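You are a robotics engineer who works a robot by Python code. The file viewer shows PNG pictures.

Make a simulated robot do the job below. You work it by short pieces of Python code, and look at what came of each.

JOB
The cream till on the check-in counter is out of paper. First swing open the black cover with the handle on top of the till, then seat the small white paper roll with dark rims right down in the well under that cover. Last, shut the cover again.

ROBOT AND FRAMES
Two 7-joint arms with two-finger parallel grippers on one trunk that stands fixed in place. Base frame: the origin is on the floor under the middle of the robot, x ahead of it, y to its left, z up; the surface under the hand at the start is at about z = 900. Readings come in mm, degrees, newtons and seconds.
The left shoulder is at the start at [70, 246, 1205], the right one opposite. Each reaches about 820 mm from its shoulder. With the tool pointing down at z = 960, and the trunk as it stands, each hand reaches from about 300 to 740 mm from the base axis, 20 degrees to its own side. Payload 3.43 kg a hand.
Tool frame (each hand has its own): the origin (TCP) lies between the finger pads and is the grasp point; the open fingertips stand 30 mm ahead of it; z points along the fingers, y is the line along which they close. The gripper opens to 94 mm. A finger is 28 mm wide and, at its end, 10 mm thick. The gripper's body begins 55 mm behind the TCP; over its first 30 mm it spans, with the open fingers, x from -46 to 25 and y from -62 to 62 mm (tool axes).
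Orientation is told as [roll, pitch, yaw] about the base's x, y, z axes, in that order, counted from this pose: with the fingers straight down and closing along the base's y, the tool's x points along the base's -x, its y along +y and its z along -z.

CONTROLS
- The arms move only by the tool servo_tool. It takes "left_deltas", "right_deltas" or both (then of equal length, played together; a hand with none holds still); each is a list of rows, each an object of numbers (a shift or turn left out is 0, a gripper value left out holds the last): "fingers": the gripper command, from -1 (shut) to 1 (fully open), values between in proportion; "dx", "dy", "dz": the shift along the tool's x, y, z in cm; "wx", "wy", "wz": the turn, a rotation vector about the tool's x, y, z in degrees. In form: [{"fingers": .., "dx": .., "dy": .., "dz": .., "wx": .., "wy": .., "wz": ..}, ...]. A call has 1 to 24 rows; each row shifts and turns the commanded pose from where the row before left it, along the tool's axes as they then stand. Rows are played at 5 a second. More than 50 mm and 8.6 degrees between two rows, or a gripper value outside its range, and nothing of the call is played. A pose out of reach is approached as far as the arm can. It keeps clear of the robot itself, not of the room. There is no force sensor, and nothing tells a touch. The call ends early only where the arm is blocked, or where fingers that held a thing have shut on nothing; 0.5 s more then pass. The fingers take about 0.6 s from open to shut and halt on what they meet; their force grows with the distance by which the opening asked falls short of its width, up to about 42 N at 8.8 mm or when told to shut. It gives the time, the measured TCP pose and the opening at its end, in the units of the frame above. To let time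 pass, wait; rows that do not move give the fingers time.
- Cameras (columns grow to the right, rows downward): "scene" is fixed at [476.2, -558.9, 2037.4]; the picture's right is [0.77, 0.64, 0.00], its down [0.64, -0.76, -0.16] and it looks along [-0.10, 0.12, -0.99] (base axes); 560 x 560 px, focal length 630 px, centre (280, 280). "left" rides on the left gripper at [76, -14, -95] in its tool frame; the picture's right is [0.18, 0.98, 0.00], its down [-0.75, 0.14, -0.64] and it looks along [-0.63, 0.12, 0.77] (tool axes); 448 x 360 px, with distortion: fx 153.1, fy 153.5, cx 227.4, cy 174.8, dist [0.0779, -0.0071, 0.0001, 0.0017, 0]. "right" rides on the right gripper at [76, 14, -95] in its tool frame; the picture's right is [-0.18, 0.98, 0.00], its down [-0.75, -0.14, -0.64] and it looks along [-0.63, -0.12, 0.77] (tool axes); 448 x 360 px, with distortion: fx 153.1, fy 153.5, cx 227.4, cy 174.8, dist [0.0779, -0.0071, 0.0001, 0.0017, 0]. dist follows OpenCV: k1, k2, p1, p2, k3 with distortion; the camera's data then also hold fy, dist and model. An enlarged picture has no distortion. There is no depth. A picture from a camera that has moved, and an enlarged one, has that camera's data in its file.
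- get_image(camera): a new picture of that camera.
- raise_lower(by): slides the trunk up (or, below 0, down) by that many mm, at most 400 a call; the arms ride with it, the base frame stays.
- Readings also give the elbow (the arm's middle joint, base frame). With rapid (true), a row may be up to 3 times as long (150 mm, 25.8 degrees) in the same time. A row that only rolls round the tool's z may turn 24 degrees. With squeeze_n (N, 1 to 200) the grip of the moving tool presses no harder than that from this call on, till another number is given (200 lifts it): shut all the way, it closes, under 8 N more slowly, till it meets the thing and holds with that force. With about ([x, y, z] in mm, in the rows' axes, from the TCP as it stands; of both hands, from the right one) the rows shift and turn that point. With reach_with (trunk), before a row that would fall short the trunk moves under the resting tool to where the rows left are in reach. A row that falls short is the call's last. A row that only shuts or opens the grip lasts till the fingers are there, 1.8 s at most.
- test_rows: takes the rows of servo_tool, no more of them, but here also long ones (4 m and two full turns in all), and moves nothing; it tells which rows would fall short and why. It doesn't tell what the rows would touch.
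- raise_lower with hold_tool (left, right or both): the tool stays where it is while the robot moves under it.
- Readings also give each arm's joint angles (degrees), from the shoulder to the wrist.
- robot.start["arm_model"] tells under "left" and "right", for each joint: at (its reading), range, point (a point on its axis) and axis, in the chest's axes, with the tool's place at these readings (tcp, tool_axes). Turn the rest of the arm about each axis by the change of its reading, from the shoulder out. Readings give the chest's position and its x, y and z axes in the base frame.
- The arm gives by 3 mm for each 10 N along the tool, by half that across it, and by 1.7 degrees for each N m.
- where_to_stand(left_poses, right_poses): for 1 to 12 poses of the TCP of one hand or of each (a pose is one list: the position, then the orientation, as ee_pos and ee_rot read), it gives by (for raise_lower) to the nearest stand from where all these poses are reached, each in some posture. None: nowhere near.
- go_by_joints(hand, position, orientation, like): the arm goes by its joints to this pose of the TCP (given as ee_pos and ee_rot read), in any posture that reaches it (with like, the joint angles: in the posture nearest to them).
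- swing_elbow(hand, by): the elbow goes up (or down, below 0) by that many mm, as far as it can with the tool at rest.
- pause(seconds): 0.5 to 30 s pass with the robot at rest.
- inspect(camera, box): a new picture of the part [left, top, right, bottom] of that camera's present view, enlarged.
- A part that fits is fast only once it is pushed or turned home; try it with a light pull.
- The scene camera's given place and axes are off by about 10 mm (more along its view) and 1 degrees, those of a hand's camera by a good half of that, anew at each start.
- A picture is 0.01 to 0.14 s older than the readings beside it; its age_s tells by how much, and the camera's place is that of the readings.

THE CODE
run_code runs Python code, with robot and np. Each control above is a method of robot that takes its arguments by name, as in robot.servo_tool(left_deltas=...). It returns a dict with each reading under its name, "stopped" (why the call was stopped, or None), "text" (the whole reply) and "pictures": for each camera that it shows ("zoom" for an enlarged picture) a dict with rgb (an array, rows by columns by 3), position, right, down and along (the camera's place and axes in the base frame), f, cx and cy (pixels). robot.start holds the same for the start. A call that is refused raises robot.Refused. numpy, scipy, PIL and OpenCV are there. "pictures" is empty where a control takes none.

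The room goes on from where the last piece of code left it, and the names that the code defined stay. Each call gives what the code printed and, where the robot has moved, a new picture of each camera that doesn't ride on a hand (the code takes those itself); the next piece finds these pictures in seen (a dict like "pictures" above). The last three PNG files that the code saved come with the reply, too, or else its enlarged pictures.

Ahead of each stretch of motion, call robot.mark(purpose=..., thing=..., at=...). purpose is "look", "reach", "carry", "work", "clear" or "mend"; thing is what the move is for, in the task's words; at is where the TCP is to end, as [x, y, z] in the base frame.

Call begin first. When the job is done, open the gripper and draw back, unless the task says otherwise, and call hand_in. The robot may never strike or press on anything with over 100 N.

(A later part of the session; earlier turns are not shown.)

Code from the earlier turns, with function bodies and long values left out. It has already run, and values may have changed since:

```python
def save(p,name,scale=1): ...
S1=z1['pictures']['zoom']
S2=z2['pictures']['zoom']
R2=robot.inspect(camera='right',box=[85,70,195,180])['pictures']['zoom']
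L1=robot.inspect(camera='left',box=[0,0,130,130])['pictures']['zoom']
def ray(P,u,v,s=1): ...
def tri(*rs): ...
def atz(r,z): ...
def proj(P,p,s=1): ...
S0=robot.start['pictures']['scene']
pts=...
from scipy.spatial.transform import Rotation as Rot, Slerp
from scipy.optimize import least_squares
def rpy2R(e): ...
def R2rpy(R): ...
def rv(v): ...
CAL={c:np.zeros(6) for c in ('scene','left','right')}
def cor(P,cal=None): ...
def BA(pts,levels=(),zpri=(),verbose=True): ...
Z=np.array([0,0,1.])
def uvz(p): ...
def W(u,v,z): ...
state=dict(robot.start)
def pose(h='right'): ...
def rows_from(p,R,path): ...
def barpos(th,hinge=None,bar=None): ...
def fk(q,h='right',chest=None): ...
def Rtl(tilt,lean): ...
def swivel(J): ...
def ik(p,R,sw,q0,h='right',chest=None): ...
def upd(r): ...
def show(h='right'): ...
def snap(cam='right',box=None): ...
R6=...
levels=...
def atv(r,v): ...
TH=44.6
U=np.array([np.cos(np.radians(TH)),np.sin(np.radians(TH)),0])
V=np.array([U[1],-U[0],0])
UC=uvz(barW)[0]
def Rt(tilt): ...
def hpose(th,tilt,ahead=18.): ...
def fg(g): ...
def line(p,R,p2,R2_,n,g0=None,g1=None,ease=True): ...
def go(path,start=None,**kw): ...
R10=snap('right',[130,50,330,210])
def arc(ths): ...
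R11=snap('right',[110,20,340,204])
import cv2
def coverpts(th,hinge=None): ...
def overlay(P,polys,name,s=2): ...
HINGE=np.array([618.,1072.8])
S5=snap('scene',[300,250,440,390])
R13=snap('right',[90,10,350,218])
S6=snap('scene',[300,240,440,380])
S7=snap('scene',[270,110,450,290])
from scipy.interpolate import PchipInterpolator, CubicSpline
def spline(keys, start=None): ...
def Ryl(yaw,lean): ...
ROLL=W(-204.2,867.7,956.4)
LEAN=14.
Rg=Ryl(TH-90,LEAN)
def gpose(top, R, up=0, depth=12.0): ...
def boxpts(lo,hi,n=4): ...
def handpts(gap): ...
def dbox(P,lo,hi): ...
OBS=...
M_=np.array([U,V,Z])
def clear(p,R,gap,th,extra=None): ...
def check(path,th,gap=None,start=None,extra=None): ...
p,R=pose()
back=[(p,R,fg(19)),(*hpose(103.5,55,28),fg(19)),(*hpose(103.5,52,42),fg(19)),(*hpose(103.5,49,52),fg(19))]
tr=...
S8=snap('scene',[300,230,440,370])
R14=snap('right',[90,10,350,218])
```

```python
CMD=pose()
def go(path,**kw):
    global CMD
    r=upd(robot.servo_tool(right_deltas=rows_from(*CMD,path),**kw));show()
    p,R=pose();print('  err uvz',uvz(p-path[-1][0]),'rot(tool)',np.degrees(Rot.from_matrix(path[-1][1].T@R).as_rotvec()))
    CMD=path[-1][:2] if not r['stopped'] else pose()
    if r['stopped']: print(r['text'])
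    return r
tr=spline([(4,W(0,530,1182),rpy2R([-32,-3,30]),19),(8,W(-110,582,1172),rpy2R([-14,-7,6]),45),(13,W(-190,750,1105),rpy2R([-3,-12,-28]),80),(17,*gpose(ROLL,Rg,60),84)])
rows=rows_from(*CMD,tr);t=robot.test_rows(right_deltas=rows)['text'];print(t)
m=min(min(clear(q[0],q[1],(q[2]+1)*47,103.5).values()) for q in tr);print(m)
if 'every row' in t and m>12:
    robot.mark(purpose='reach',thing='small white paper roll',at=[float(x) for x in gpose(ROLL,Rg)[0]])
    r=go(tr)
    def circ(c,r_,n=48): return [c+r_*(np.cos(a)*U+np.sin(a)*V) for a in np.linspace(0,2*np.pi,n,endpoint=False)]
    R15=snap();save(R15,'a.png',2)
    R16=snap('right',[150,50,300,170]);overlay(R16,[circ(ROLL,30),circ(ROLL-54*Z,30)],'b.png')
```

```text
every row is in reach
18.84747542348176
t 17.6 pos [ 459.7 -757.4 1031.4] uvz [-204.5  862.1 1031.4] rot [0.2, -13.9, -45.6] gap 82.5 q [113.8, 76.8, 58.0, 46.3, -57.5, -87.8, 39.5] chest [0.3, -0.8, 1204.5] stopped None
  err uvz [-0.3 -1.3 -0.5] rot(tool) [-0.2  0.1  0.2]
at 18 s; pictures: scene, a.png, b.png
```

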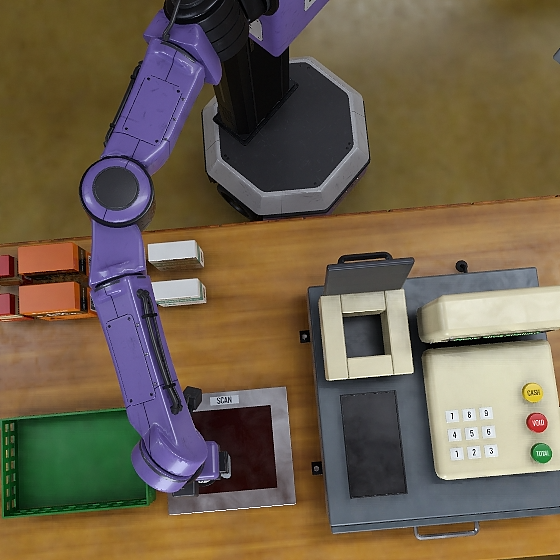

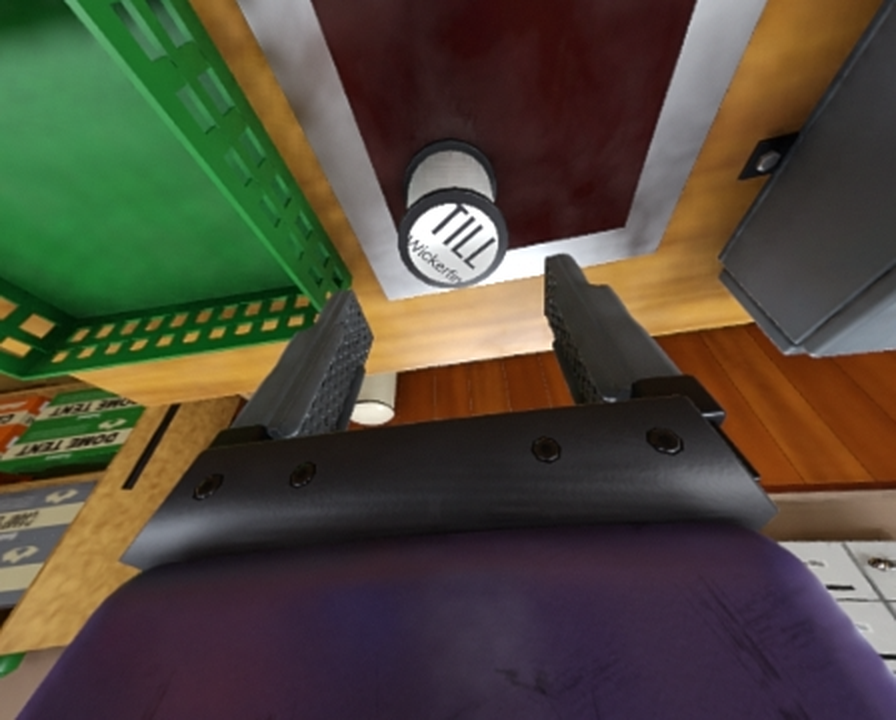

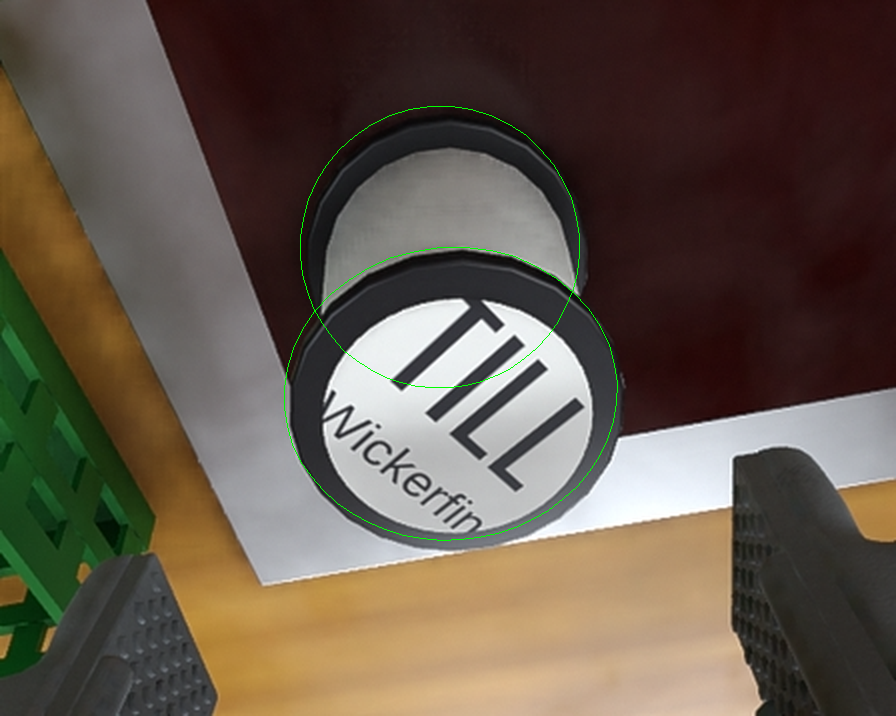

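```python
pts['Ltop']=[(S2,342,288,1),(R16,581,402,2),(R2,329,478,2)]
pts['Lcor']=[(S2,288,324,1),(R16,491,467,2),(R2,284,476,2)]
pts['Tend']=[(S2,235,260,1),(R16,395,385,2),(R2,258,421,2)]
pts.pop('rolltop',None)
pts['scanFL'].append((R16,263,585,2))
pts['seam1']+=[(R14,506,228,2),(R13,578,249,2),(R11,732,249,2)]
pts['seam2']+=[(R14,526,407,2),(R13,587,450,2),(R11,712,503,2)]
pts['seam1b']+=[(R14,623,184,2),(R13,710,199,2)]
pts['seam2b']+=[(R14,624,353,2),(R13,699,384,2)]
pts['bolt2']+=[(R14,389,78,2),(R13,450,77,2),(R11,72,130,2),(R15,768,161,2)]
levels.append(['Ltop','Lcor','Tend'])
X=BA(pts,levels,[('scanNL',902,3)])
def fitcirc(P,z,thr,seed):
    g=np.asarray(P['rgb']).astype(float).mean(2)
    m=(g>thr).astype(np.uint8);n,lab=cv2.connectedComponents(m)
    k=lab[seed[1],seed[0]];c=max(cv2.findContours((lab==k).astype(np.uint8),cv2.RETR_EXTERNAL,cv2.CHAIN_APPROX_NONE)[0],key=len)
    h=cv2.convexHull(c)[:,0]
    Q=np.array([uvz(atz(ray(cor(P),a+.5,b+.5),z))[:2] for a,b in h])
    s=least_squares(lambda x:np.linalg.norm(Q-x[:2],axis=1)-x[2],np.r_[Q.mean(0),24],loss='soft_l1',f_scale=.2)
    return s.x
zt=np.mean([X[k][2] for k in levels[-1]])
print(zt,fitcirc(R16,zt,170,(265,170)),fitcirc(S2,zt,190,(220,240)))
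for nm,(u_,v_) in dict(a=(273,404),b=(549,379),c=(584,670),d=(302,693)).items(): print(nm,uvz(atz(ray(cor(S5),u_,v_,1.6),X['seam1'][2])))
```

```text
scene [4.53, 1.36, 6.19, -0.39, -0.87, 0.13]
left [1.62, -0.41, -4.15, 0.09, -0.25, -0.29]
right [-0.99, 0.67, 3.11, 0.05, 0.29, -0.31]
NL [ 446.3 -432.4 1074.6] uvz [  14.2  621.3 1074.6] res [0.5 1.1 1.3]
NR [ 529.9 -349.  1074.9] uvz [ 132.3  620.6 1074.9] res [0.6 0.5 1.  0.4]
FR [ 613.3 -433.3 1075.2] uvz [ 132.5  739.2 1075.2] res [0.5 0.7 0.6 0.6]
FL [ 530.1 -515.9 1074.9] uvz [  15.2  739.5 1074.9] res [1.6 0.1 0.7]
bolt1 [ 456.  -486.8  903.5] uvz [-17.2 666.8 903.5] res [0.5 0.5 0.7]
seam1 [ 460.2 -412.2 1065.3] uvz [  38.3  616.6 1065.3] res [0.5 0.2 0.8 1.4 0.5 0.8 0.5]
seam2 [ 508.1 -364.4 1065.8] uvz [ 105.9  616.2 1065.8] res [1.  0.6 1.2 1.2 2.1 0.2 1.1]
baseNL [ 411.3 -425.   996.2] uvz [ -5.6 591.4 996.2] res [1.1 0.2 0.2]
scanNL [ 331.9 -730.3  900.4] uvz [-276.5  753.   900.4] res [0.2 0.1]
scanNR [ 488.  -575.1  900.2] uvz [-56.3 752.2 900.2] res [1.2 0.6 0.3]
scanFL [ 472.8 -872.7  900.4] uvz [-276.1  953.4  900.4] res [0.4 0.9 0.4]
glassNL [ 374.4 -730.5  900.7] uvz [-246.3  783.   900.7] res [1.5 0.8]
glassNR [ 487.6 -617.6  900.5] uvz [-86.5 782.2 900.5] res [0.3 0.2]
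bolt2 [ 617.1 -648.3  903.9] uvz [-15.8 894.8 903.9] res [0.1 0.1 0.7 1.3 1.6 0.4 1.  0.6]
seam1b [ 459.7 -411.2 1002.1] uvz [  38.6  615.6 1002.1] res [0.5 0.7 0.6 0.3]
seam2b [ 507.7 -363.8 1001.4] uvz [ 106.1  615.5 1001.4] res [1.7 0.6 1.  0.9]
scanFR [ 628.5 -715.8  900.4] uvz [-55.1 951.  900.4] res [0.9 0.4]
glassFR [ 587.3 -717.6  900.3] uvz [-85.7 923.3 900.3] res [1.5 0.7]
seam3 [ 550.7 -502.1 1065.5] uvz [  39.6  744.2 1065.5] res [0.8 0.3]
seam4 [ 599.  -454.2 1065.4] uvz [ 107.6  744.  1065.4] res [0.4 0.2]
Ltop [ 481.4 -748.8  957. ] uvz [-183.   871.2  957. ] res [0.8 0.6 1.4]
Lcor [ 476.3 -768.2  957. ] uvz [-200.2  881.4  957. ] res [1.2 0.4 0.3]
Tend [ 451.9 -763.6  956.6] uvz [-214.4  861.   956.6] res [0.8 0.2 0.7]
956.8726164745826 [-205.2  872.3   24.6] [-205.1  872.4   24.1]
a [  39.7  645.4 1065.3]
b [ 106.2  644.7 1065.3]
c [ 107.2  714.4 1065.3]
d [  40.1  714.5 1065.3]
at 18 s; pictures: none, as the robot has not moved
```

```python
def toolcam(P):
    Q=dict(P);Q['position']=np.array([76.,14,-95])
    M=np.array([[-.1839,.9829,0],[-.7538,-.141,-.6419],[-.631,-.118,.7668]])
    Q['right'],Q['down'],Q['along']=M;return Q
FT=[(toolcam(R6),691,305,[13.7,47.5,30]),(toolcam(R6),686,480,[-13.7,47.5,30]),(toolcam(R6),27,417,[13.7,-47.5,30]),(toolcam(R6),96,558,[-13.7,-47.5,30]),
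    (toolcam(R16),734,459,[13.7,41.8,30]),(toolcam(R16),156,555,[13.7,-41.8,30]),(toolcam(R10),382,387,[13.7,-5.3,30]),(toolcam(R10),444,374,[13.7,5.3,30])]
for P,a,b,q in FT: print(atz(ray(cor(P),a,b,2),30),q)
def BA2(pts,levels,zpri):
    names=list(pts);X0=[tri(*[ray(cor(a[0]),*a[1:]) for a in pts[k]])[0] for k in names]
    sig={'scene':np.array([7,7,14,.7,.7,.7]),'left':np.array([4,4,4,.45,.45,.45]),'right':np.array([4,4,4,.45,.45,.45])}
    cams=list(sig);views=sorted({tuple(a[0]['position']) for k in names for a in pts[k] if a[0]['cam']=='right'});nv=len(views)
    def f(x):
        cal={c:x[6*i:6*i+6] for i,c in enumerate(cams)};N=x[18:18+6*nv].reshape(-1,6)
        X=dict(zip(names,x[18+6*nv:].reshape(-1,3)));r=[];cache={}
        for k in names:
            for P,u,v,s in pts[k]:
                if id(P) not in cache:
                    c2=cal if P['cam']!='right' else {'right':cal['right']+N[views.index(tuple(P['position']))]}
                    cache[id(P)]=cor(P,c2)
                Q=cache[id(P)];o,dd=ray(Q,u,v,s);e=X[k]-o
                r+=list((e-dd*(e@dd))/(0.4+np.linalg.norm(e)*0.0004))
        for P,a,b,q in FT:
            o,dd=ray(cor(P,cal),a,b,2);e=np.array(q)-o;r+=list((e-dd*(e@dd))/1.0)
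        for c in cams: r+=list(cal[c]/sig[c])
        r+=list((N/np.array([.6,.6,.6,.12,.12,.12])).ravel())
        for g in levels:
            z=np.array([X[k][2] for k in g]);r+=list((z-z.mean())/0.7)
        for k,z,s in zpri: r.append((X[k][2]-z)/s)
        return np.array(r)
    s=least_squares(f,np.r_[np.concatenate([CAL[c] for c in cams]),np.zeros(6*nv),np.ravel(X0)],max_nfev=6)
    for i,c in enumerate(cams): CAL[c]=s.x[6*i:6*i+6];print(c,np.round(CAL[c],2).tolist())
    return dict(zip(names,s.x[18+6*nv:].reshape(-1,3)))
X=BA2(pts,levels,[('scanNL',902,3)])
for k in X: print(k,uvz(X[k]))
zt=np.mean([X[k][2] for k in levels[-1]])
print(zt,fitcirc(R16,zt,170,(265,170)),fitcirc(S2,zt,190,(220,240)))
for nm,(u_,v_) in dict(a=(273,404),b=(549,379),c=(584,670),d=(302,693)).items(): print(nm,uvz(atz(ray(cor(S5),u_,v_,1.6),X['seam1'][2])))
```

```text
[15.1 45.9 30. ] [13.7, 47.5, 30]
[-13.7  46.1  30. ] [-13.7, 47.5, 30]
[ 14.9 -50.6  30. ] [13.7, -47.5, 30]
[-12.1 -50.2  30. ] [-13.7, -47.5, 30]
[14.7 40.1 30. ] [13.7, 41.8, 30]
[ 14.8 -44.2  30. ] [13.7, -41.8, 30]
[14.6 -8.7 30. ] [13.7, -5.3, 30]
[15.2  3.3 30. ] [13.7, 5.3, 30]
scene [6.6, -2.34, 9.86, -0.6, -0.96, 0.03]
left [0.28, -2.75, -3.08, -0.13, -0.19, -0.23]
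right [1.46, 0.81, 4.75, 0.04, 0.16, -0.49]
NL [  14.7  620.7 1074.3]
NR [ 132.4  619.8 1074.1]
FR [ 132.9  738.  1074.5]
FL [  15.9  738.6 1074.6]
bolt1 [-16.9 666.8 903.1]
seam1 [  39.5  615.8 1064.5]
seam2 [ 106.6  615.4 1065.2]
baseNL [ -5.4 591.4 997. ]
scanNL [-274.9  753.4  901.9]
scanNR [-55.8 751.7 901.7]
scanFL [-273.9  953.   901.9]
glassNL [-244.6  783.1  902.3]
glassNR [-85.4 781.8 901.9]
bolt2 [-14.5 895.2 903.2]
seam1b [  40.   615.2 1001.3]
seam2b [ 107.2  615.  1000.8]
scanFR [-54.7 950.  901.9]
glassFR [-85.2 922.4 901.8]
seam3 [  39.9  743.3 1064.7]
seam4 [ 107.7  743.  1064.6]
Ltop [-181.4  870.7  958.4]
Lcor [-198.3  880.8  958.4]
Tend [-212.4  860.7  958.1]
958.3335635631906 [-203.4  872.5   24.3] [-203.5  871.8   24.1]
a [  40.2  644.7 1064.5]
b [ 106.5  644.  1064.5]
c [ 107.7  713.4 1064.5]
d [  40.7  713.6 1064.5]
at 18 s; pictures: none, as the robot has not moved
```

```python
ROLL=W(-203.8,871,957.3)
G=gpose(ROLL,Rg,0,10.5)
robot.mark(purpose='reach',thing='small white paper roll',at=[float(x) for x in G[0]])
r=go(line(*CMD,*G,5))
R17=snap('right',[130,70,330,230]);overlay(R17,[circ(ROLL,30)],'a.png')
print(fitcirc(R17,957.3,170,tuple(int(x) for x in proj(cor(R17),ROLL+U*14-V*16))))
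```

```text
t 19.0 pos [ 464.1 -757.7  972.8] uvz [-201.6  865.4  972.8] rot [0.2, -14.1, -45.5] gap 82.5 q [105.1, 74.7, 54.8, 44.0, -53.4, -76.7, 34.3] chest [0.1, -0.8, 1204.5] stopped None
  err uvz [ 2.2 -0.9 -1.4] rot(tool) [-0.2 -0.1  0.1]
[-194.5  908.7   60.5]
at 19 s; pictures: scene, a.png
```

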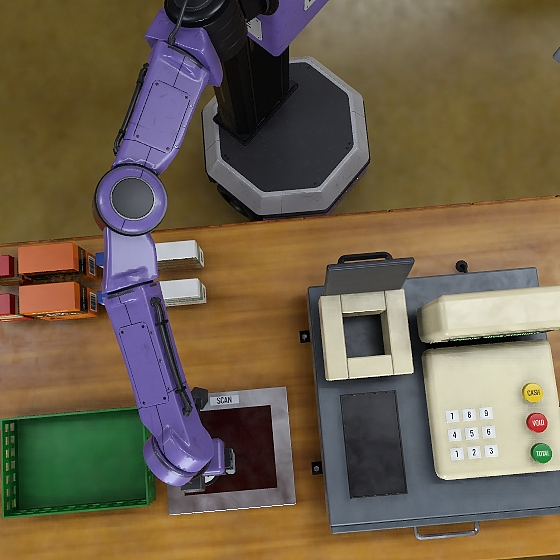

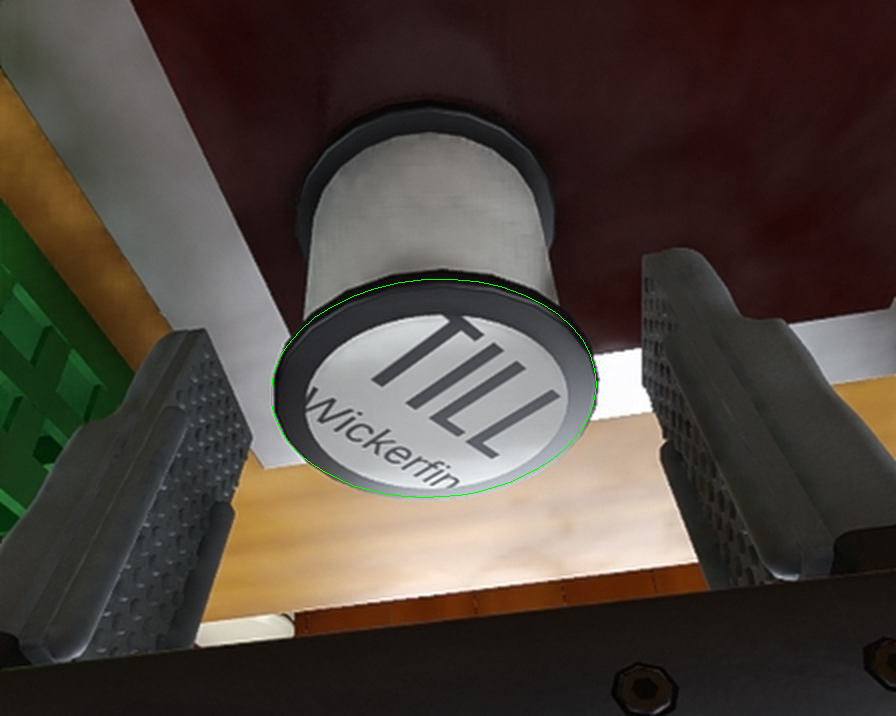

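```python
r=go([(*G,-1.)],squeeze_n=20)
R18=snap('right',[130,70,330,230]);overlay(R18,[circ(ROLL,30)],'a.png')
WELL=W(73.3,678.7,1066.)
Rw=Ryl(TH,LEAN)
H=gpose(WELL+Z*(56+14),Rw,0,10.5);D=gpose(WELL+Z*19,Rw,0,10.5)
rollpts=(np.array(circ(ROLL,30,16)+circ(ROLL-56*Z,30,16))-G[0])@G[1]
carry=spline([(3,G[0]+Z*50+U*4-V*3,Ryl(TH-86,LEAN),None),(8,W(-120,810,1135),Ryl(TH-52,LEAN),None),(13,W(10,722,1165),Ryl(TH-15,LEAN),None),(17,*H,None)],start=CMD)
check(carry+[D],103.5,extra=rollpts)
q=np.array(state['right_joint angles']);sw=swivel(fk(q)[2]);print('swivel',sw)
for s_ in (sw-15,sw,sw+15):
    qq,e=ik(*D,s_,np.array([140,56,36,80,-31,-100,0.]));J=fk(qq)[2]
    seg=np.array([uvz(J[3]+(J[5]-J[3])*t) for t in np.linspace(0,1,30)])
    print(s_,qq,uvz(J[3]),uvz(J[5]),'forearm axis to cover',dbox(seg,[13,586,1072],[133,600,1191]).min())
```

```text
t 20.7 pos [ 461.5 -758.7  973.2] uvz [-204.1  864.3  973.2] rot [0.2, -14.1, -45.5] gap 58.4 q [105.4, 74.8, 54.7, 44.1, -53.5, -76.9, 34.4] chest [-0.1, -0.6, 1204.5] stopped None
  err uvz [-0.3 -2.  -1. ] rot(tool) [-0.2 -0.1  0.1]
[-203.3  865.9  989.5] [ -0.  -14.  -44.8] g58 step 16 0.7 [('counter', 15), ('basket', 34)]
[-201.9  864.8 1006.1] [ -0.  -14.  -43.4] g58 step 17 1.5 [('counter', 31), ('basket', 38)]
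[-199.8  863.3 1024.2] [ -0.  -14.  -41.4] g58 step 18 2.0 [('basket', 43), ('counter', 49)]
[-193.2  858.8 1046.3] [ -0.  -14.  -37.6] g58 step 23 3.8 [('basket', 57), ('counter', 71)]
[-179.5  849.7 1072.2] [ -0.  -14.  -31.3] g58 step 31 6.3 [('basket', 75), ('counter', 97)]
[-161.2  837.5 1098.2] [ -0.  -14.  -23.5] g58 step 34 7.9 [('basket', 101), ('counter', 123)]
[-140.6  823.8 1120.4] [  0.  -14.  -15.1] g58 step 33 8.3 [('base', 111), ('basket', 130)]
[-120.  810. 1135.] [  0.  -14.   -7.4] g58 step 29 7.7 [('base', 99), ('housing', 111)]
[ -96.8  794.5 1144.2] [  0.  -14.    0.2] g58 step 29 7.6 [('housing', 85), ('base', 88)]
[ -68.9  775.8 1152.4] [  0.  -14.    8.4] g58 step 35 8.2 [('housing', 53), ('base', 80)]
[ -39.6  756.2 1159. ] [ -0.  -14.   16.4] g58 step 36 8.1 [('housing', 24), ('base', 81)]
[ -12.2  737.5 1163.4] [  0.  -14.   23.7] g58 step 33 7.3 [('housing', 22), ('base', 85)]
[  10.  722. 1165.] [  0.  -14.   29.6] g58 step 27 5.9 [('housing', 24), ('cover', 72)]
[  27.8  709.2 1164.4] [  0.  -14.   34.3] g58 step 22 4.7 [('housing', 24), ('cover', 60)]
[  43.8  697.6 1162.5] [  0.  -14.   38.5] g58 step 20 4.2 [('housing', 22), ('cover', 48)]
[  57.5  687.4 1158.8] [  0. -14.  42.] g58 step 18 3.5 [('housing', 18), ('cover', 38)]
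[  68.6  678.7 1152.9] [  0.  -14.   44.6] g58 step 15 2.6 [('housing', 12), ('cover', 28)]
[  68.6  678.7 1101.9] [  0.  -14.   44.6] g58 step 51 0.0 [('housing', -29), ('cover', 17)]
every row is in reach
swivel 69.67587940735197
54.67587940735197 [157.3  54.1  10.2  90.1 -25.  -76.5 -20.2] [-219.2  455.7 1353.6] [  22.6  678.7 1286.3] forearm axis to cover 117.39811358148849
69.67587940735197 [150.3  64.9  26.1  90.1 -35.  -86.5 -10.2] [-239.9  470.4 1308.5] [  22.6  678.7 1286.3] forearm axis to cover 113.45686771304358
84.67587940735197 [129.5  73.6  55.6  90.1 -42.3 -98.3  -1.2] [-248.2  482.1 1258.7] [  22.6  678.7 1286.3] forearm axis to cover 107.57996075591149
at 21 s; pictures: scene, a.png
```

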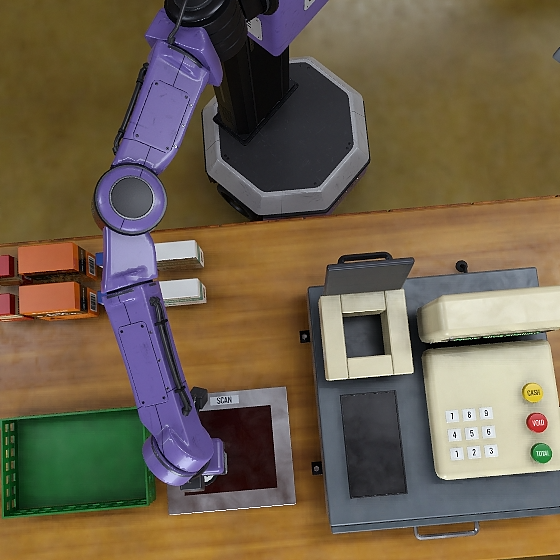

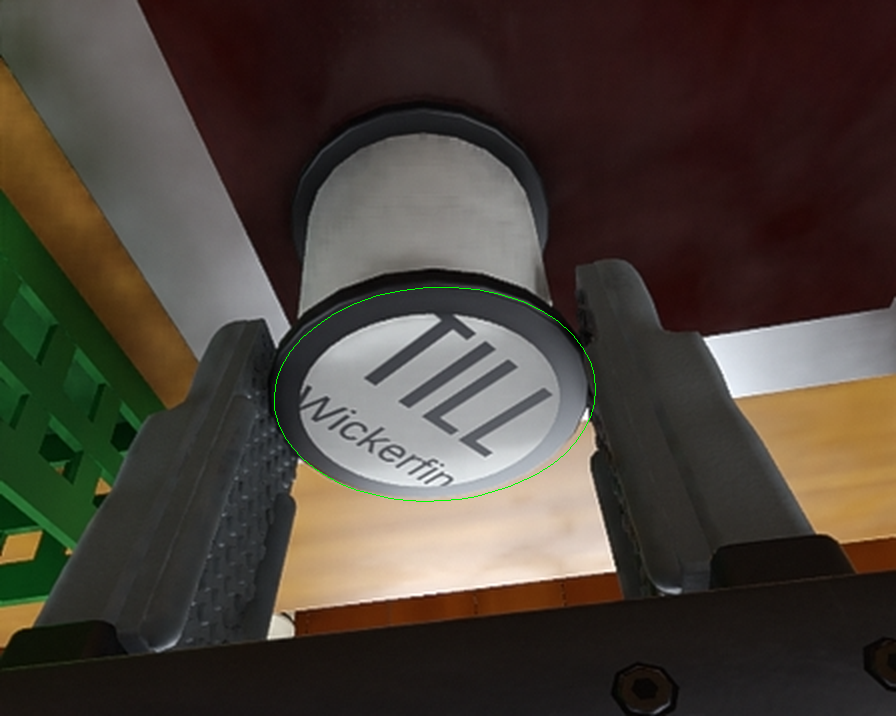

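```python
robot.mark(purpose='carry',thing='small white paper roll into the well',at=[float(x) for x in D[0]])
r=go(carry)
def sq(c,h): return [c+U*a*h+V*b*h for a,b in ((-1,-1),(1,-1),(1,1),(-1,1))]
R19=snap('right',[130,70,330,230]);overlay(R19,[circ(WELL+Z*70,30),circ(WELL+Z*14,30),sq(WELL,34),sq(WELL,65)],'a.png')
R20=snap('right',[130,40,330,200]);save(R20,'b.png',2)
S9=snap('scene',[300,250,440,390]);save(S9,'c.png',1.6)
```

```text
t 24.7 pos [ 525.8 -434.7 1154. ] uvz [  69.2  678.7 1154. ] rot [-0.1, -14.1, 44.2] gap 58.5 q [126.9, 72.4, 66.3, 87.0, -37.7, -109.4, 5.2] chest [0.2, -0.8, 1204.3] stopped None
  err uvz [0.6 0.  1.1] rot(tool) [ 0.2 -0.1  0.4]
at 25 s; pictures: scene, a.png, b.png, c.png
```

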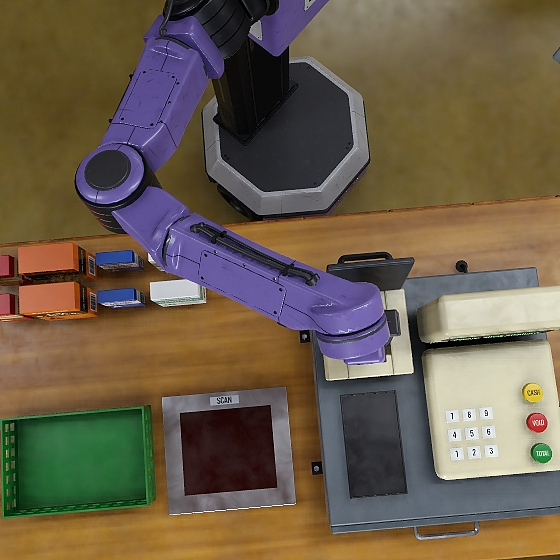

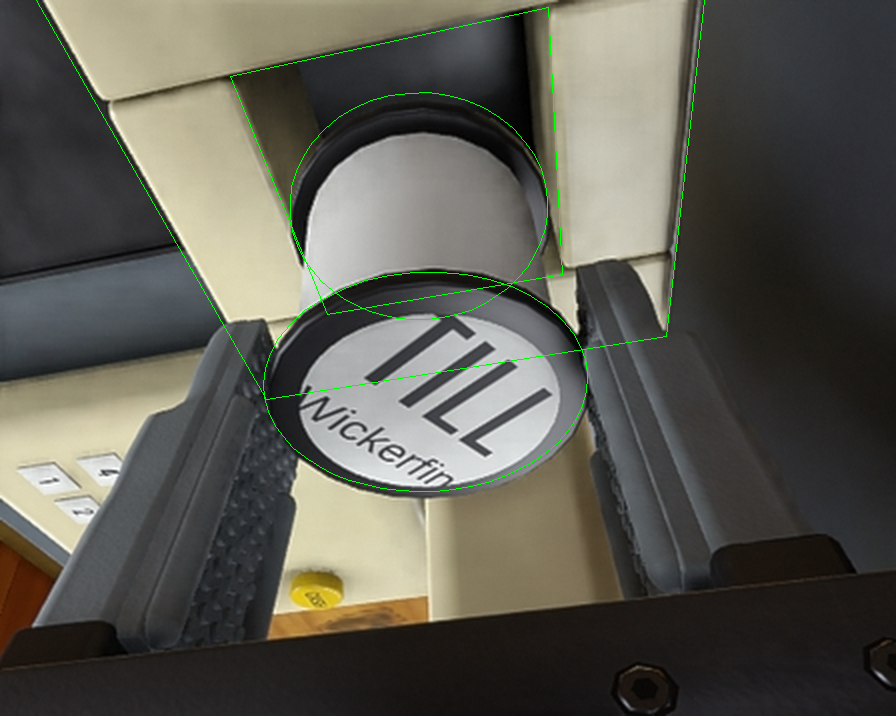

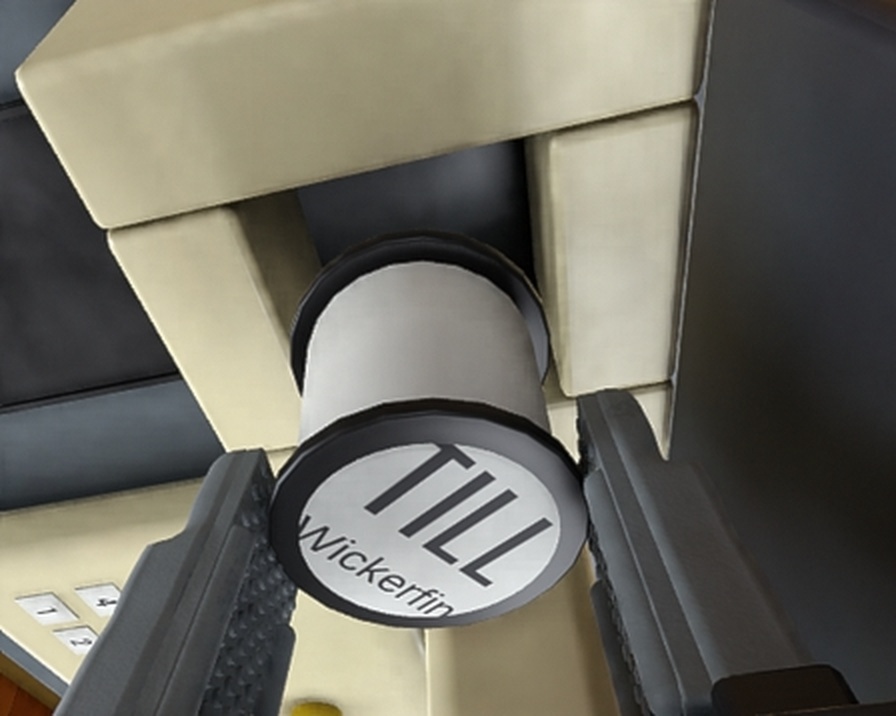

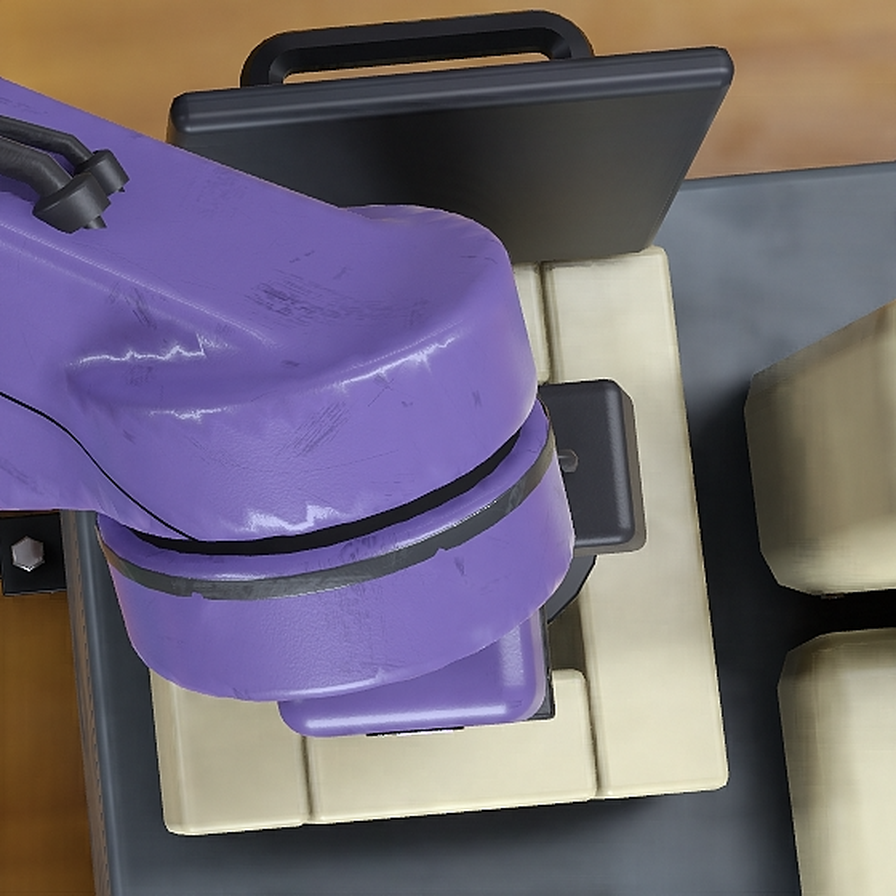

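```python
print([uvz(atz(ray(cor(S9),a,b,1.6),1136)) for a,b in ((597,555),(580,595),(552,624))])
D2=(D[0]-U*2.0+V*0.3+Z*0.3,D[1])
path=[(D2[0]+Z*h,D2[1],None) for h in (46,38,29,19,10,3,0)]
r=go(path)
R21=snap('right',[130,70,330,230]);overlay(R21,[sq(WELL,34),sq(WELL,65)],'a.png')
```

```text
[array([ 101.7,  689.8, 1136. ]), array([  97.1,  698.2, 1136. ]), array([  90.3,  704.1, 1136. ])]
t 26.4 pos [ 523.9 -436.6 1103.4] uvz [  66.5  678.7 1103.4] rot [-0.1, -14.0, 44.2] gap 58.5 q [123.2, 75.1, 63.9, 90.5, -43.6, -100.9, 0.9] chest [0.1, -0.8, 1204.4] stopped None
  err uvz [-0.1 -0.3  1.2] rot(tool) [0.2 0.  0.4]
at 26 s; pictures: scene, a.png
```

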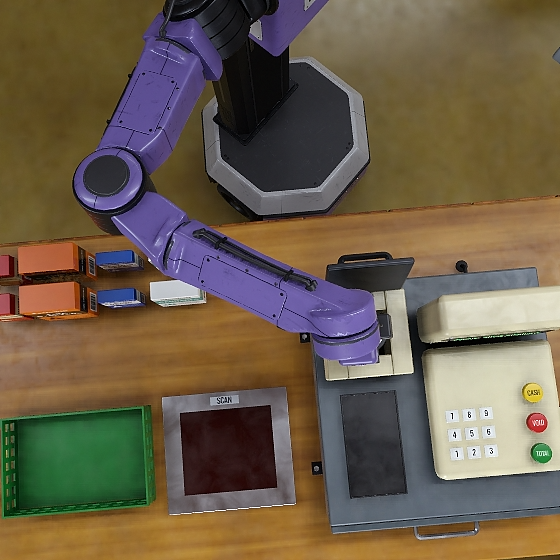

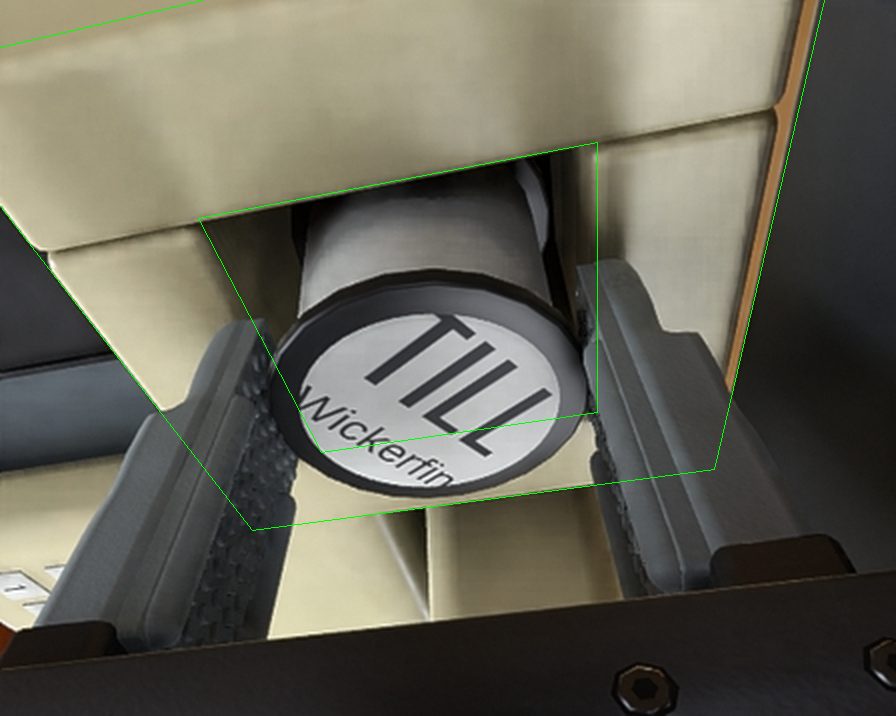

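```python
robot.mark(purpose='clear',thing='small white paper roll',at=[float(x) for x in D2[0]])
r=go([(*D2,fg(67))])
R22=snap('right',[130,50,330,210]);overlay(R22,[sq(WELL,34),circ(WELL-Z*8,30)],'a.png')
for z_ in (1050,1055,1060,1065):
    try: print(z_,fitcirc(R22,z_,130,tuple(int(x) for x in proj(cor(R22),WELL-Z*8-U*12+V*16))))
    except Exception as e: print(e)
```

```text
t 26.9 pos [ 524.1 -435.3 1103.2] uvz [  67.5  677.9 1103.2] rot [-0.1, -14.1, 44.6] gap 67.4 q [123.2, 75.1, 63.9, 90.4, -43.4, -101.1, 0.6] chest [-0.0, -0.6, 1204.4] stopped None
  err uvz [ 0.9 -1.1  1. ] rot(tool) [ 0.1 -0.1  0. ]
1050 [ 76.6 679.3  24.9]
1055 [ 72.4 678.6  23.9]
1060 [ 68.3 678.   22.9]
1065 [ 64.1 677.3  21.9]
at 27 s; pictures: scene, a.png
```

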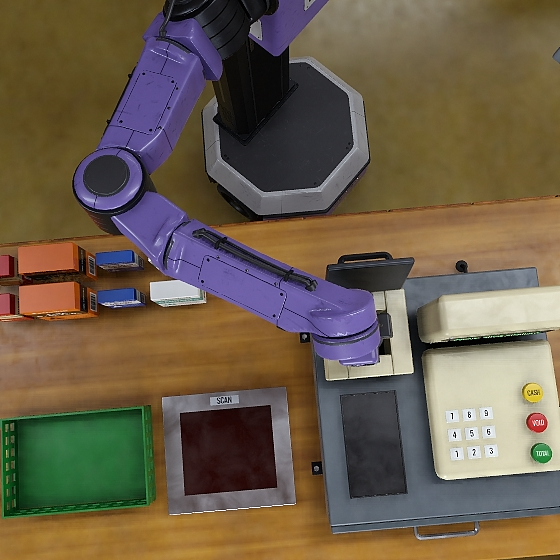

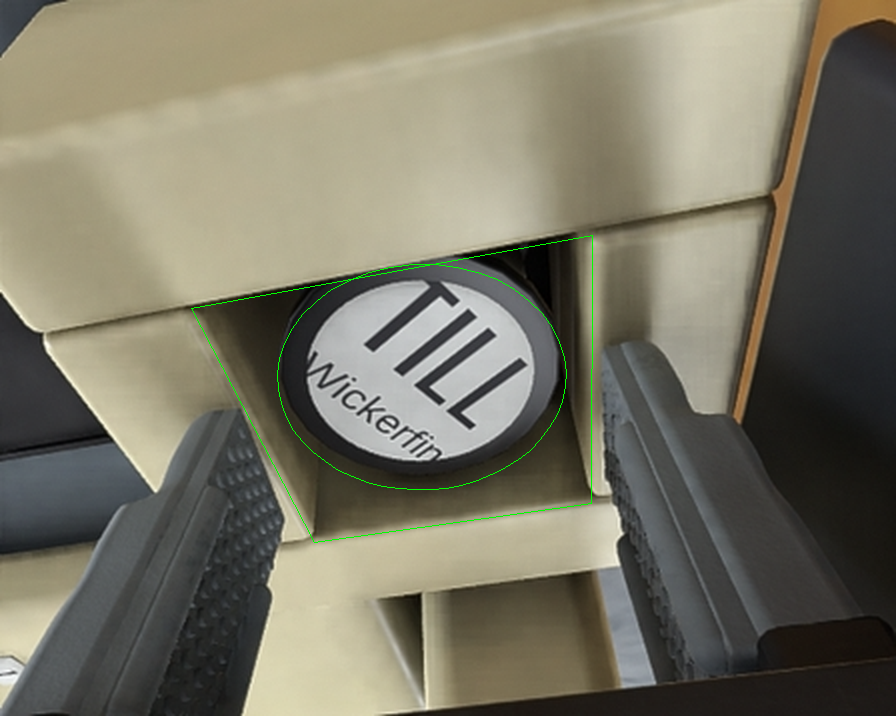

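```python
HINGE=np.array([617.8,1074.]);T0=103.7
CMD=(CMD[0]+Z*0.7,CMD[1])
GH=hpose(T0,57)
pth=spline([(3,W(68,678,1170),Rtl(0,12),67),(6,W(70,648,1238),Rtl(10,8),48),(9,W(72,578,1240),Rtl(28,3),28),(12,W(72.8,527,1200),Rtl(43,0),21),(14,*hpose(T0,50,54),21),(16,*hpose(T0,54.5,32),21),(18,*GH,21)],start=CMD)
check(pth,T0)
print(robot.test_rows(right_deltas=rows_from(*CMD,pth[1::2]+arc(np.linspace(96,0,13))))['text'])
```

```text
[  67.   678.9 1125.2] [  0.  -13.5  44.5] g67 step 22 0.6 [('cover', 18), ('housing', 25)]
[  67.5  678.5 1147.5] [  0.  -12.8  44.6] g67 step 22 0.7 [('cover', 22), ('handle', 34)]
[  68.  678. 1170.] [  0.  -12.   44.6] g67 step 22 0.8 [('cover', 27), ('handle', 39)]
[  68.6  673.  1197.3] [ -1.7 -10.9  44.9] g61 step 28 2.0 [('cover', 33), ('handle', 45)]
[  69.3  661.9 1224.8] [-5.6 -9.4 45.5] g54 step 30 4.1 [('cover', 33), ('handle', 56)]
[  70.  648. 1238.] [-10.1  -7.9  46. ] g48 step 19 4.7 [('cover', 28), ('handle', 61)]
[  70.7  628.  1239.1] [-15.4  -6.1  46.3] g41 step 20 5.6 [('cover', 16), ('handle', 57)]
[  71.5  601.8 1239.8] [-21.9  -4.2  46.3] g35 step 26 6.8 [('cover', 10), ('handle', 57)]
[  72.  578. 1240.] [-28.   -2.6  46. ] g28 step 24 6.3 [('cover', 17), ('handle', 59)]
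[  72.4  556.  1232.7] [-33.4  -1.4  45.5] g26 step 23 5.6 [('cover', 25), ('handle', 56)]
[  72.7  535.9 1216.5] [-38.5  -0.4  44.9] g23 step 26 5.2 [('cover', 22), ('handle', 48)]
[  72.8  527.  1200. ] [-43.   -0.   44.6] g21 step 19 4.5 [('cover', 23), ('handle', 40)]
[  72.8  528.3 1184.9] [-46.8   0.   44.6] g21 step 15 3.8 [('cover', 23), ('handle', 28)]
[  72.8  531.3 1171.5] [-50.    0.   44.6] g21 step 14 3.2 [('handle', 19), ('cover', 23)]
[  72.8  538.2 1162.3] [-52.5   0.   44.6] g21 step 12 2.5 [('handle', 11), ('cover', 18)]
[  72.8  546.6 1155.4] [-54.5   0.   44.6] g21 step 11 2.0 [('handle', 3), ('cover', 11)]
[  72.8  552.6 1150.2] [-56.    0.   44.6] g21 step 8 1.5 [('handle', 4), ('cover', 6)]
[  72.8  557.5 1146.6] [-57.   -0.   44.6] g21 step 6 1.0 [('cover', 2), ('handle', 5)]
every row is in reach
every row is in reach
at 27 s; pictures: scene
```

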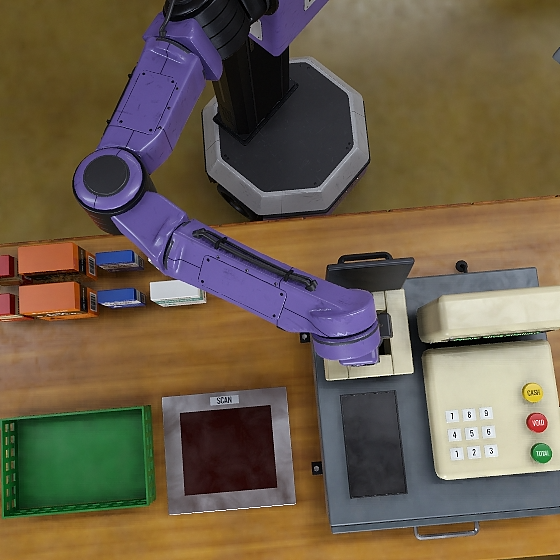

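```python
pth=spline([(3,W(68,678,1175),Rtl(0,12),67),(6,W(70,648,1247),Rtl(10,8),46),(9,W(72,578,1249),Rtl(28,3),27),(12,W(72.8,526,1202),Rtl(43,0),21),(14,*hpose(T0,50,54),21),(16,*hpose(T0,54.5,32),21),(18,*GH,21)],start=CMD)
pth=[(a,b,fg(21) if i>=8 else g) for i,(a,b,g) in enumerate(pth)]
t=robot.test_rows(right_deltas=rows_from(*CMD,pth))['text'];print(t)
if 'every row' in t:
    robot.mark(purpose='reach',thing='handle of the black cover',at=[float(x) for x in GH[0]])
    r=go(pth)
    S10=snap('scene',[300,240,440,380]);overlay(S10,[coverpts(T0)],'a.png',1.6)
    R23=snap('right',[90,10,350,218]);overlay(R23,[coverpts(T0)],'b.png')
```

```text
every row is in reach
t 31.2 pos [ 442.8 -344.6 1146. ] uvz [  73.3  556.3 1146. ] rot [-57.1, -0.2, 44.2] gap 20.5 q [136.2, 73.3, 53.0, 141.3, -84.0, -129.8, 61.6] chest [-0.2, 0.7, 1206.1] stopped None
  err uvz [ 0.5 -1.3 -0.6] rot(tool) [0.1 0.2 0.4]
at 31 s; pictures: scene, a.png, b.png
```

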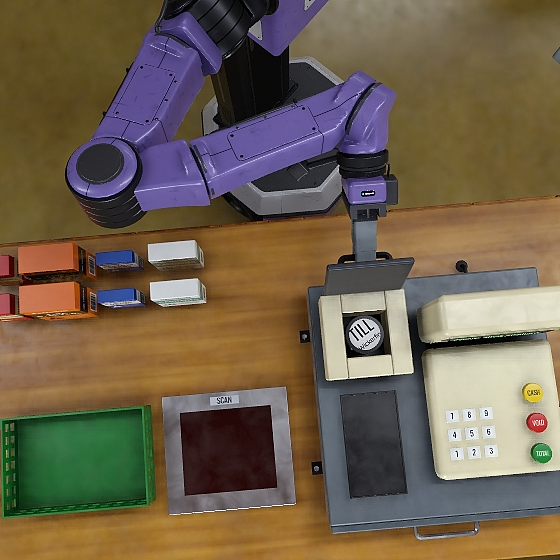

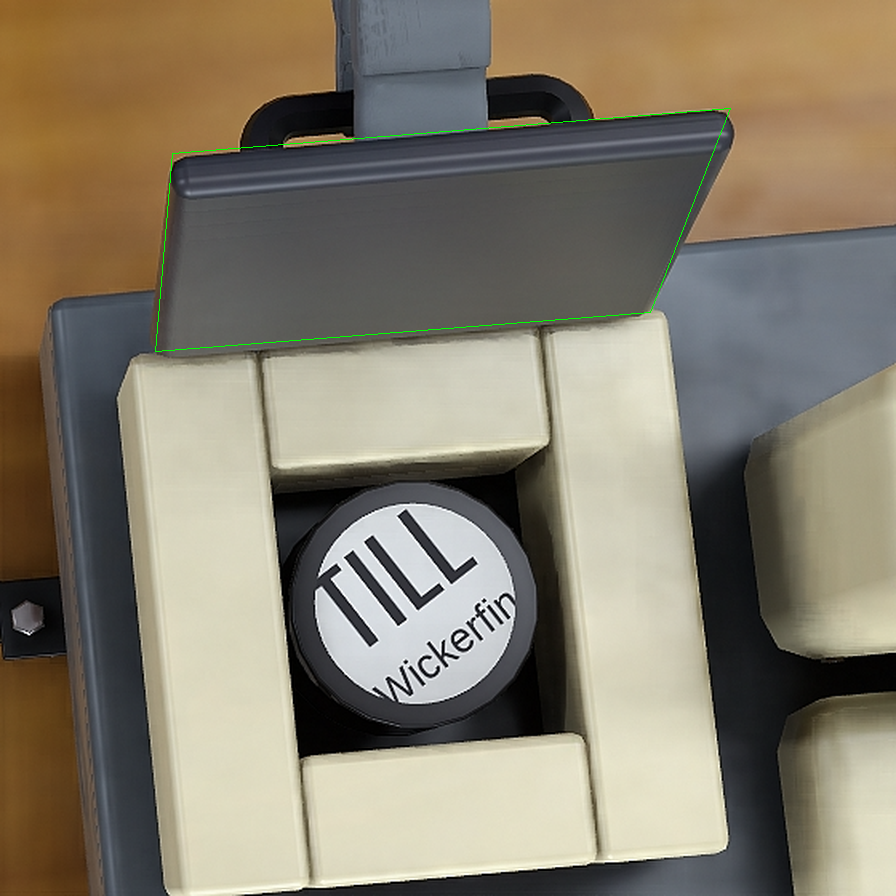

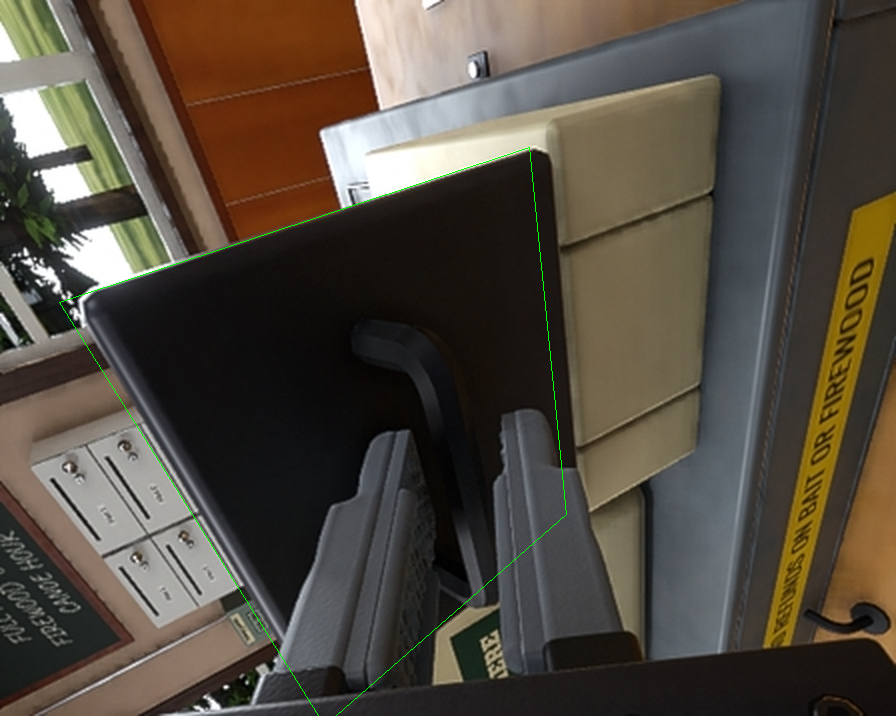

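```python
K=57/T0
cl=arc([100,94,87,79,71,63,55,47,39,31,24,17,11,6,2.5,0])
cl.append((cl[-1][0]-Z*1.5,cl[-1][1]))
t=robot.test_rows(right_deltas=rows_from(*CMD,cl))['text'];print(t)
if 'every row' in t:
    robot.mark(purpose='work',thing='shut the black cover',at=[float(x) for x in cl[-1][0]])
    r=go([(*GH,-1.)],squeeze_n=16)
    if 7<state['right_finger_gap']<12:
        r=go(cl)
    R24=snap('right',[130,50,330,210]);save(R24,'a.png',2)
    L2=snap('left',[0,0,130,130]);save({'rgb':np.concatenate([L1['rgb'][100:330,:300],L2['rgb'][100:330,:300]],1)},'b.png',2.5)
```

```text
every row is in reach
t 32.2 pos [ 443.  -344.8 1145.7] uvz [  73.3  556.6 1145.7] rot [-57.0, 0.0, 44.5] gap 9.8 q [136.2, 73.3, 53.0, 141.3, -84.2, -129.7, 61.2] chest [-0.3, 0.8, 1206.1] stopped None
  err uvz [ 0.5 -1.  -0.9] rot(tool) [-0.   0.1  0.1]
t 36.0 pos [ 536.3 -439.  1123. ] uvz [  73.6  689.1 1123. ] rot [0.1, -0.5, 44.8] gap 9.8 q [124.6, 63.0, 60.3, 80.2, -37.0, -115.1, 7.3] chest [-0.4, 0.2, 1204.4] stopped None
  err uvz [ 0.8 -0.4  3.5] rot(tool) [-0.1 -0.5 -0.2]
at 36 s; pictures: scene, a.png, b.png
```

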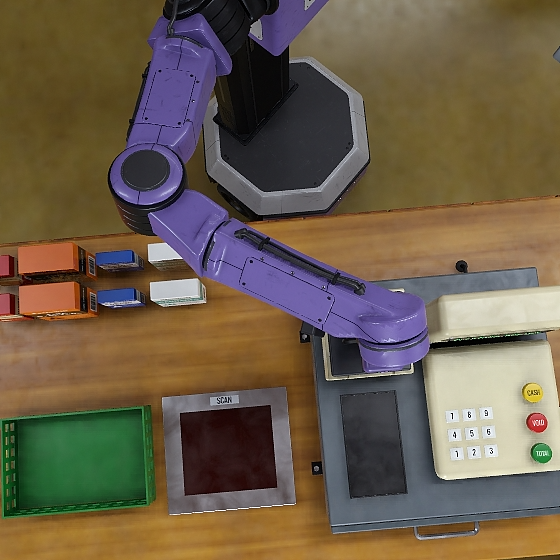

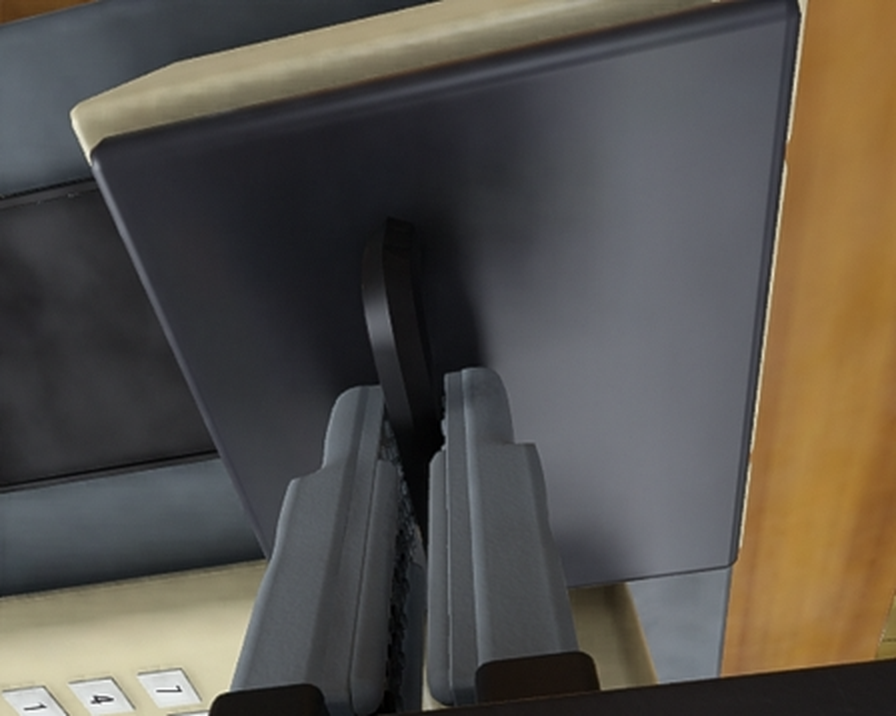

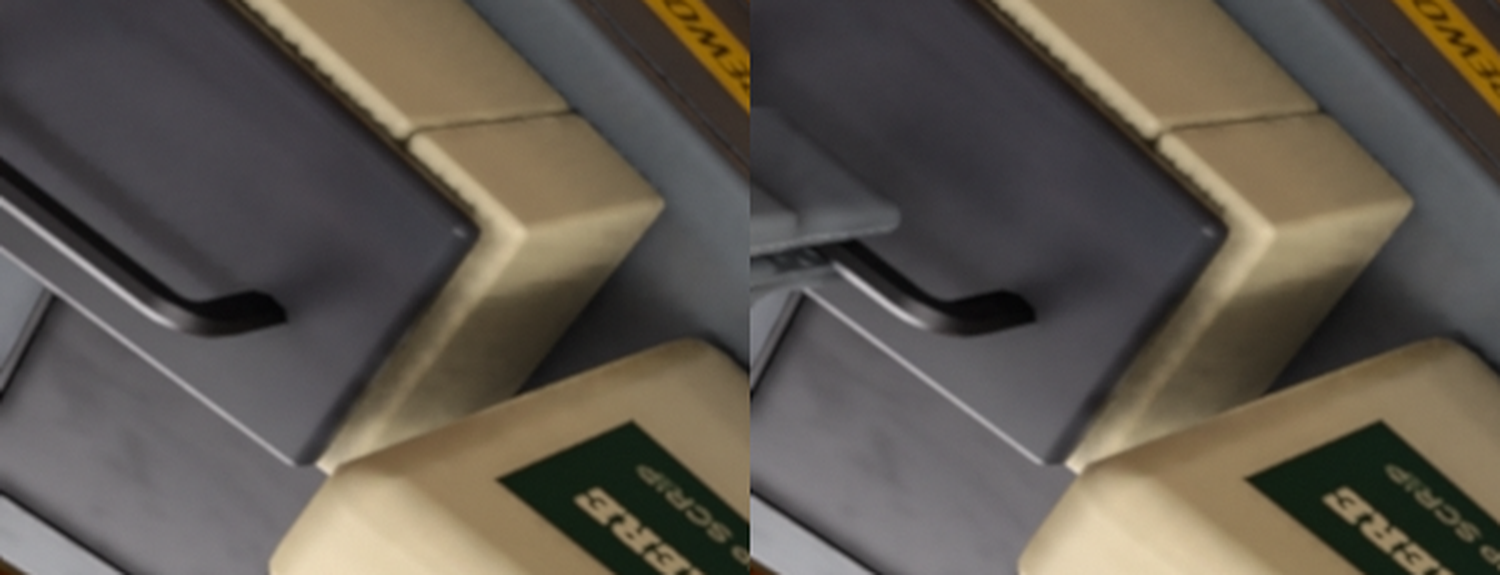

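```python
p0,Rr=CMD
out=[(p0+Z*2,Rr,fg(30)),(p0+Z*2.5,Rr,fg(40))]
out+=spline([(3,p0+Z*55,Rr,60),(7,W(25,640,1250),Rr,94)],start=out[-1][:2])
t=robot.test_rows(right_deltas=rows_from(*CMD,out))['text'];print(t)
robot.mark(purpose='clear',thing='handle of the black cover',at=[float(x) for x in out[-1][0]])
out=[(p0,Rr,fg(30))]+out[2:]
r=go(out)
S11=snap('scene',[300,260,440,400])
save({'rgb':np.concatenate([S1['rgb'],S11['rgb']],1)},'a.png',1.3)
L3=snap('left',[0,0,130,130]);save({'rgb':np.concatenate([L1['rgb'][100:330,:300],L3['rgb'][100:330,:300]],1)},'b.png',2.5)
```

```text
every row is in reach
t 38.4 pos [ 466.5 -438.2 1248.9] uvz [  24.5  639.6 1248.9] rot [-0.1, -0.4, 44.2] gap 93.9 q [148.3, 65.7, 53.9, 85.8, -14.5, -141.4, 27.2] chest [-0.2, -0.3, 1205.4] stopped None
  err uvz [-0.5 -0.4 -1.1] rot(tool) [ 0.1 -0.4  0.4]
at 38 s; pictures: scene, a.png, b.png
```

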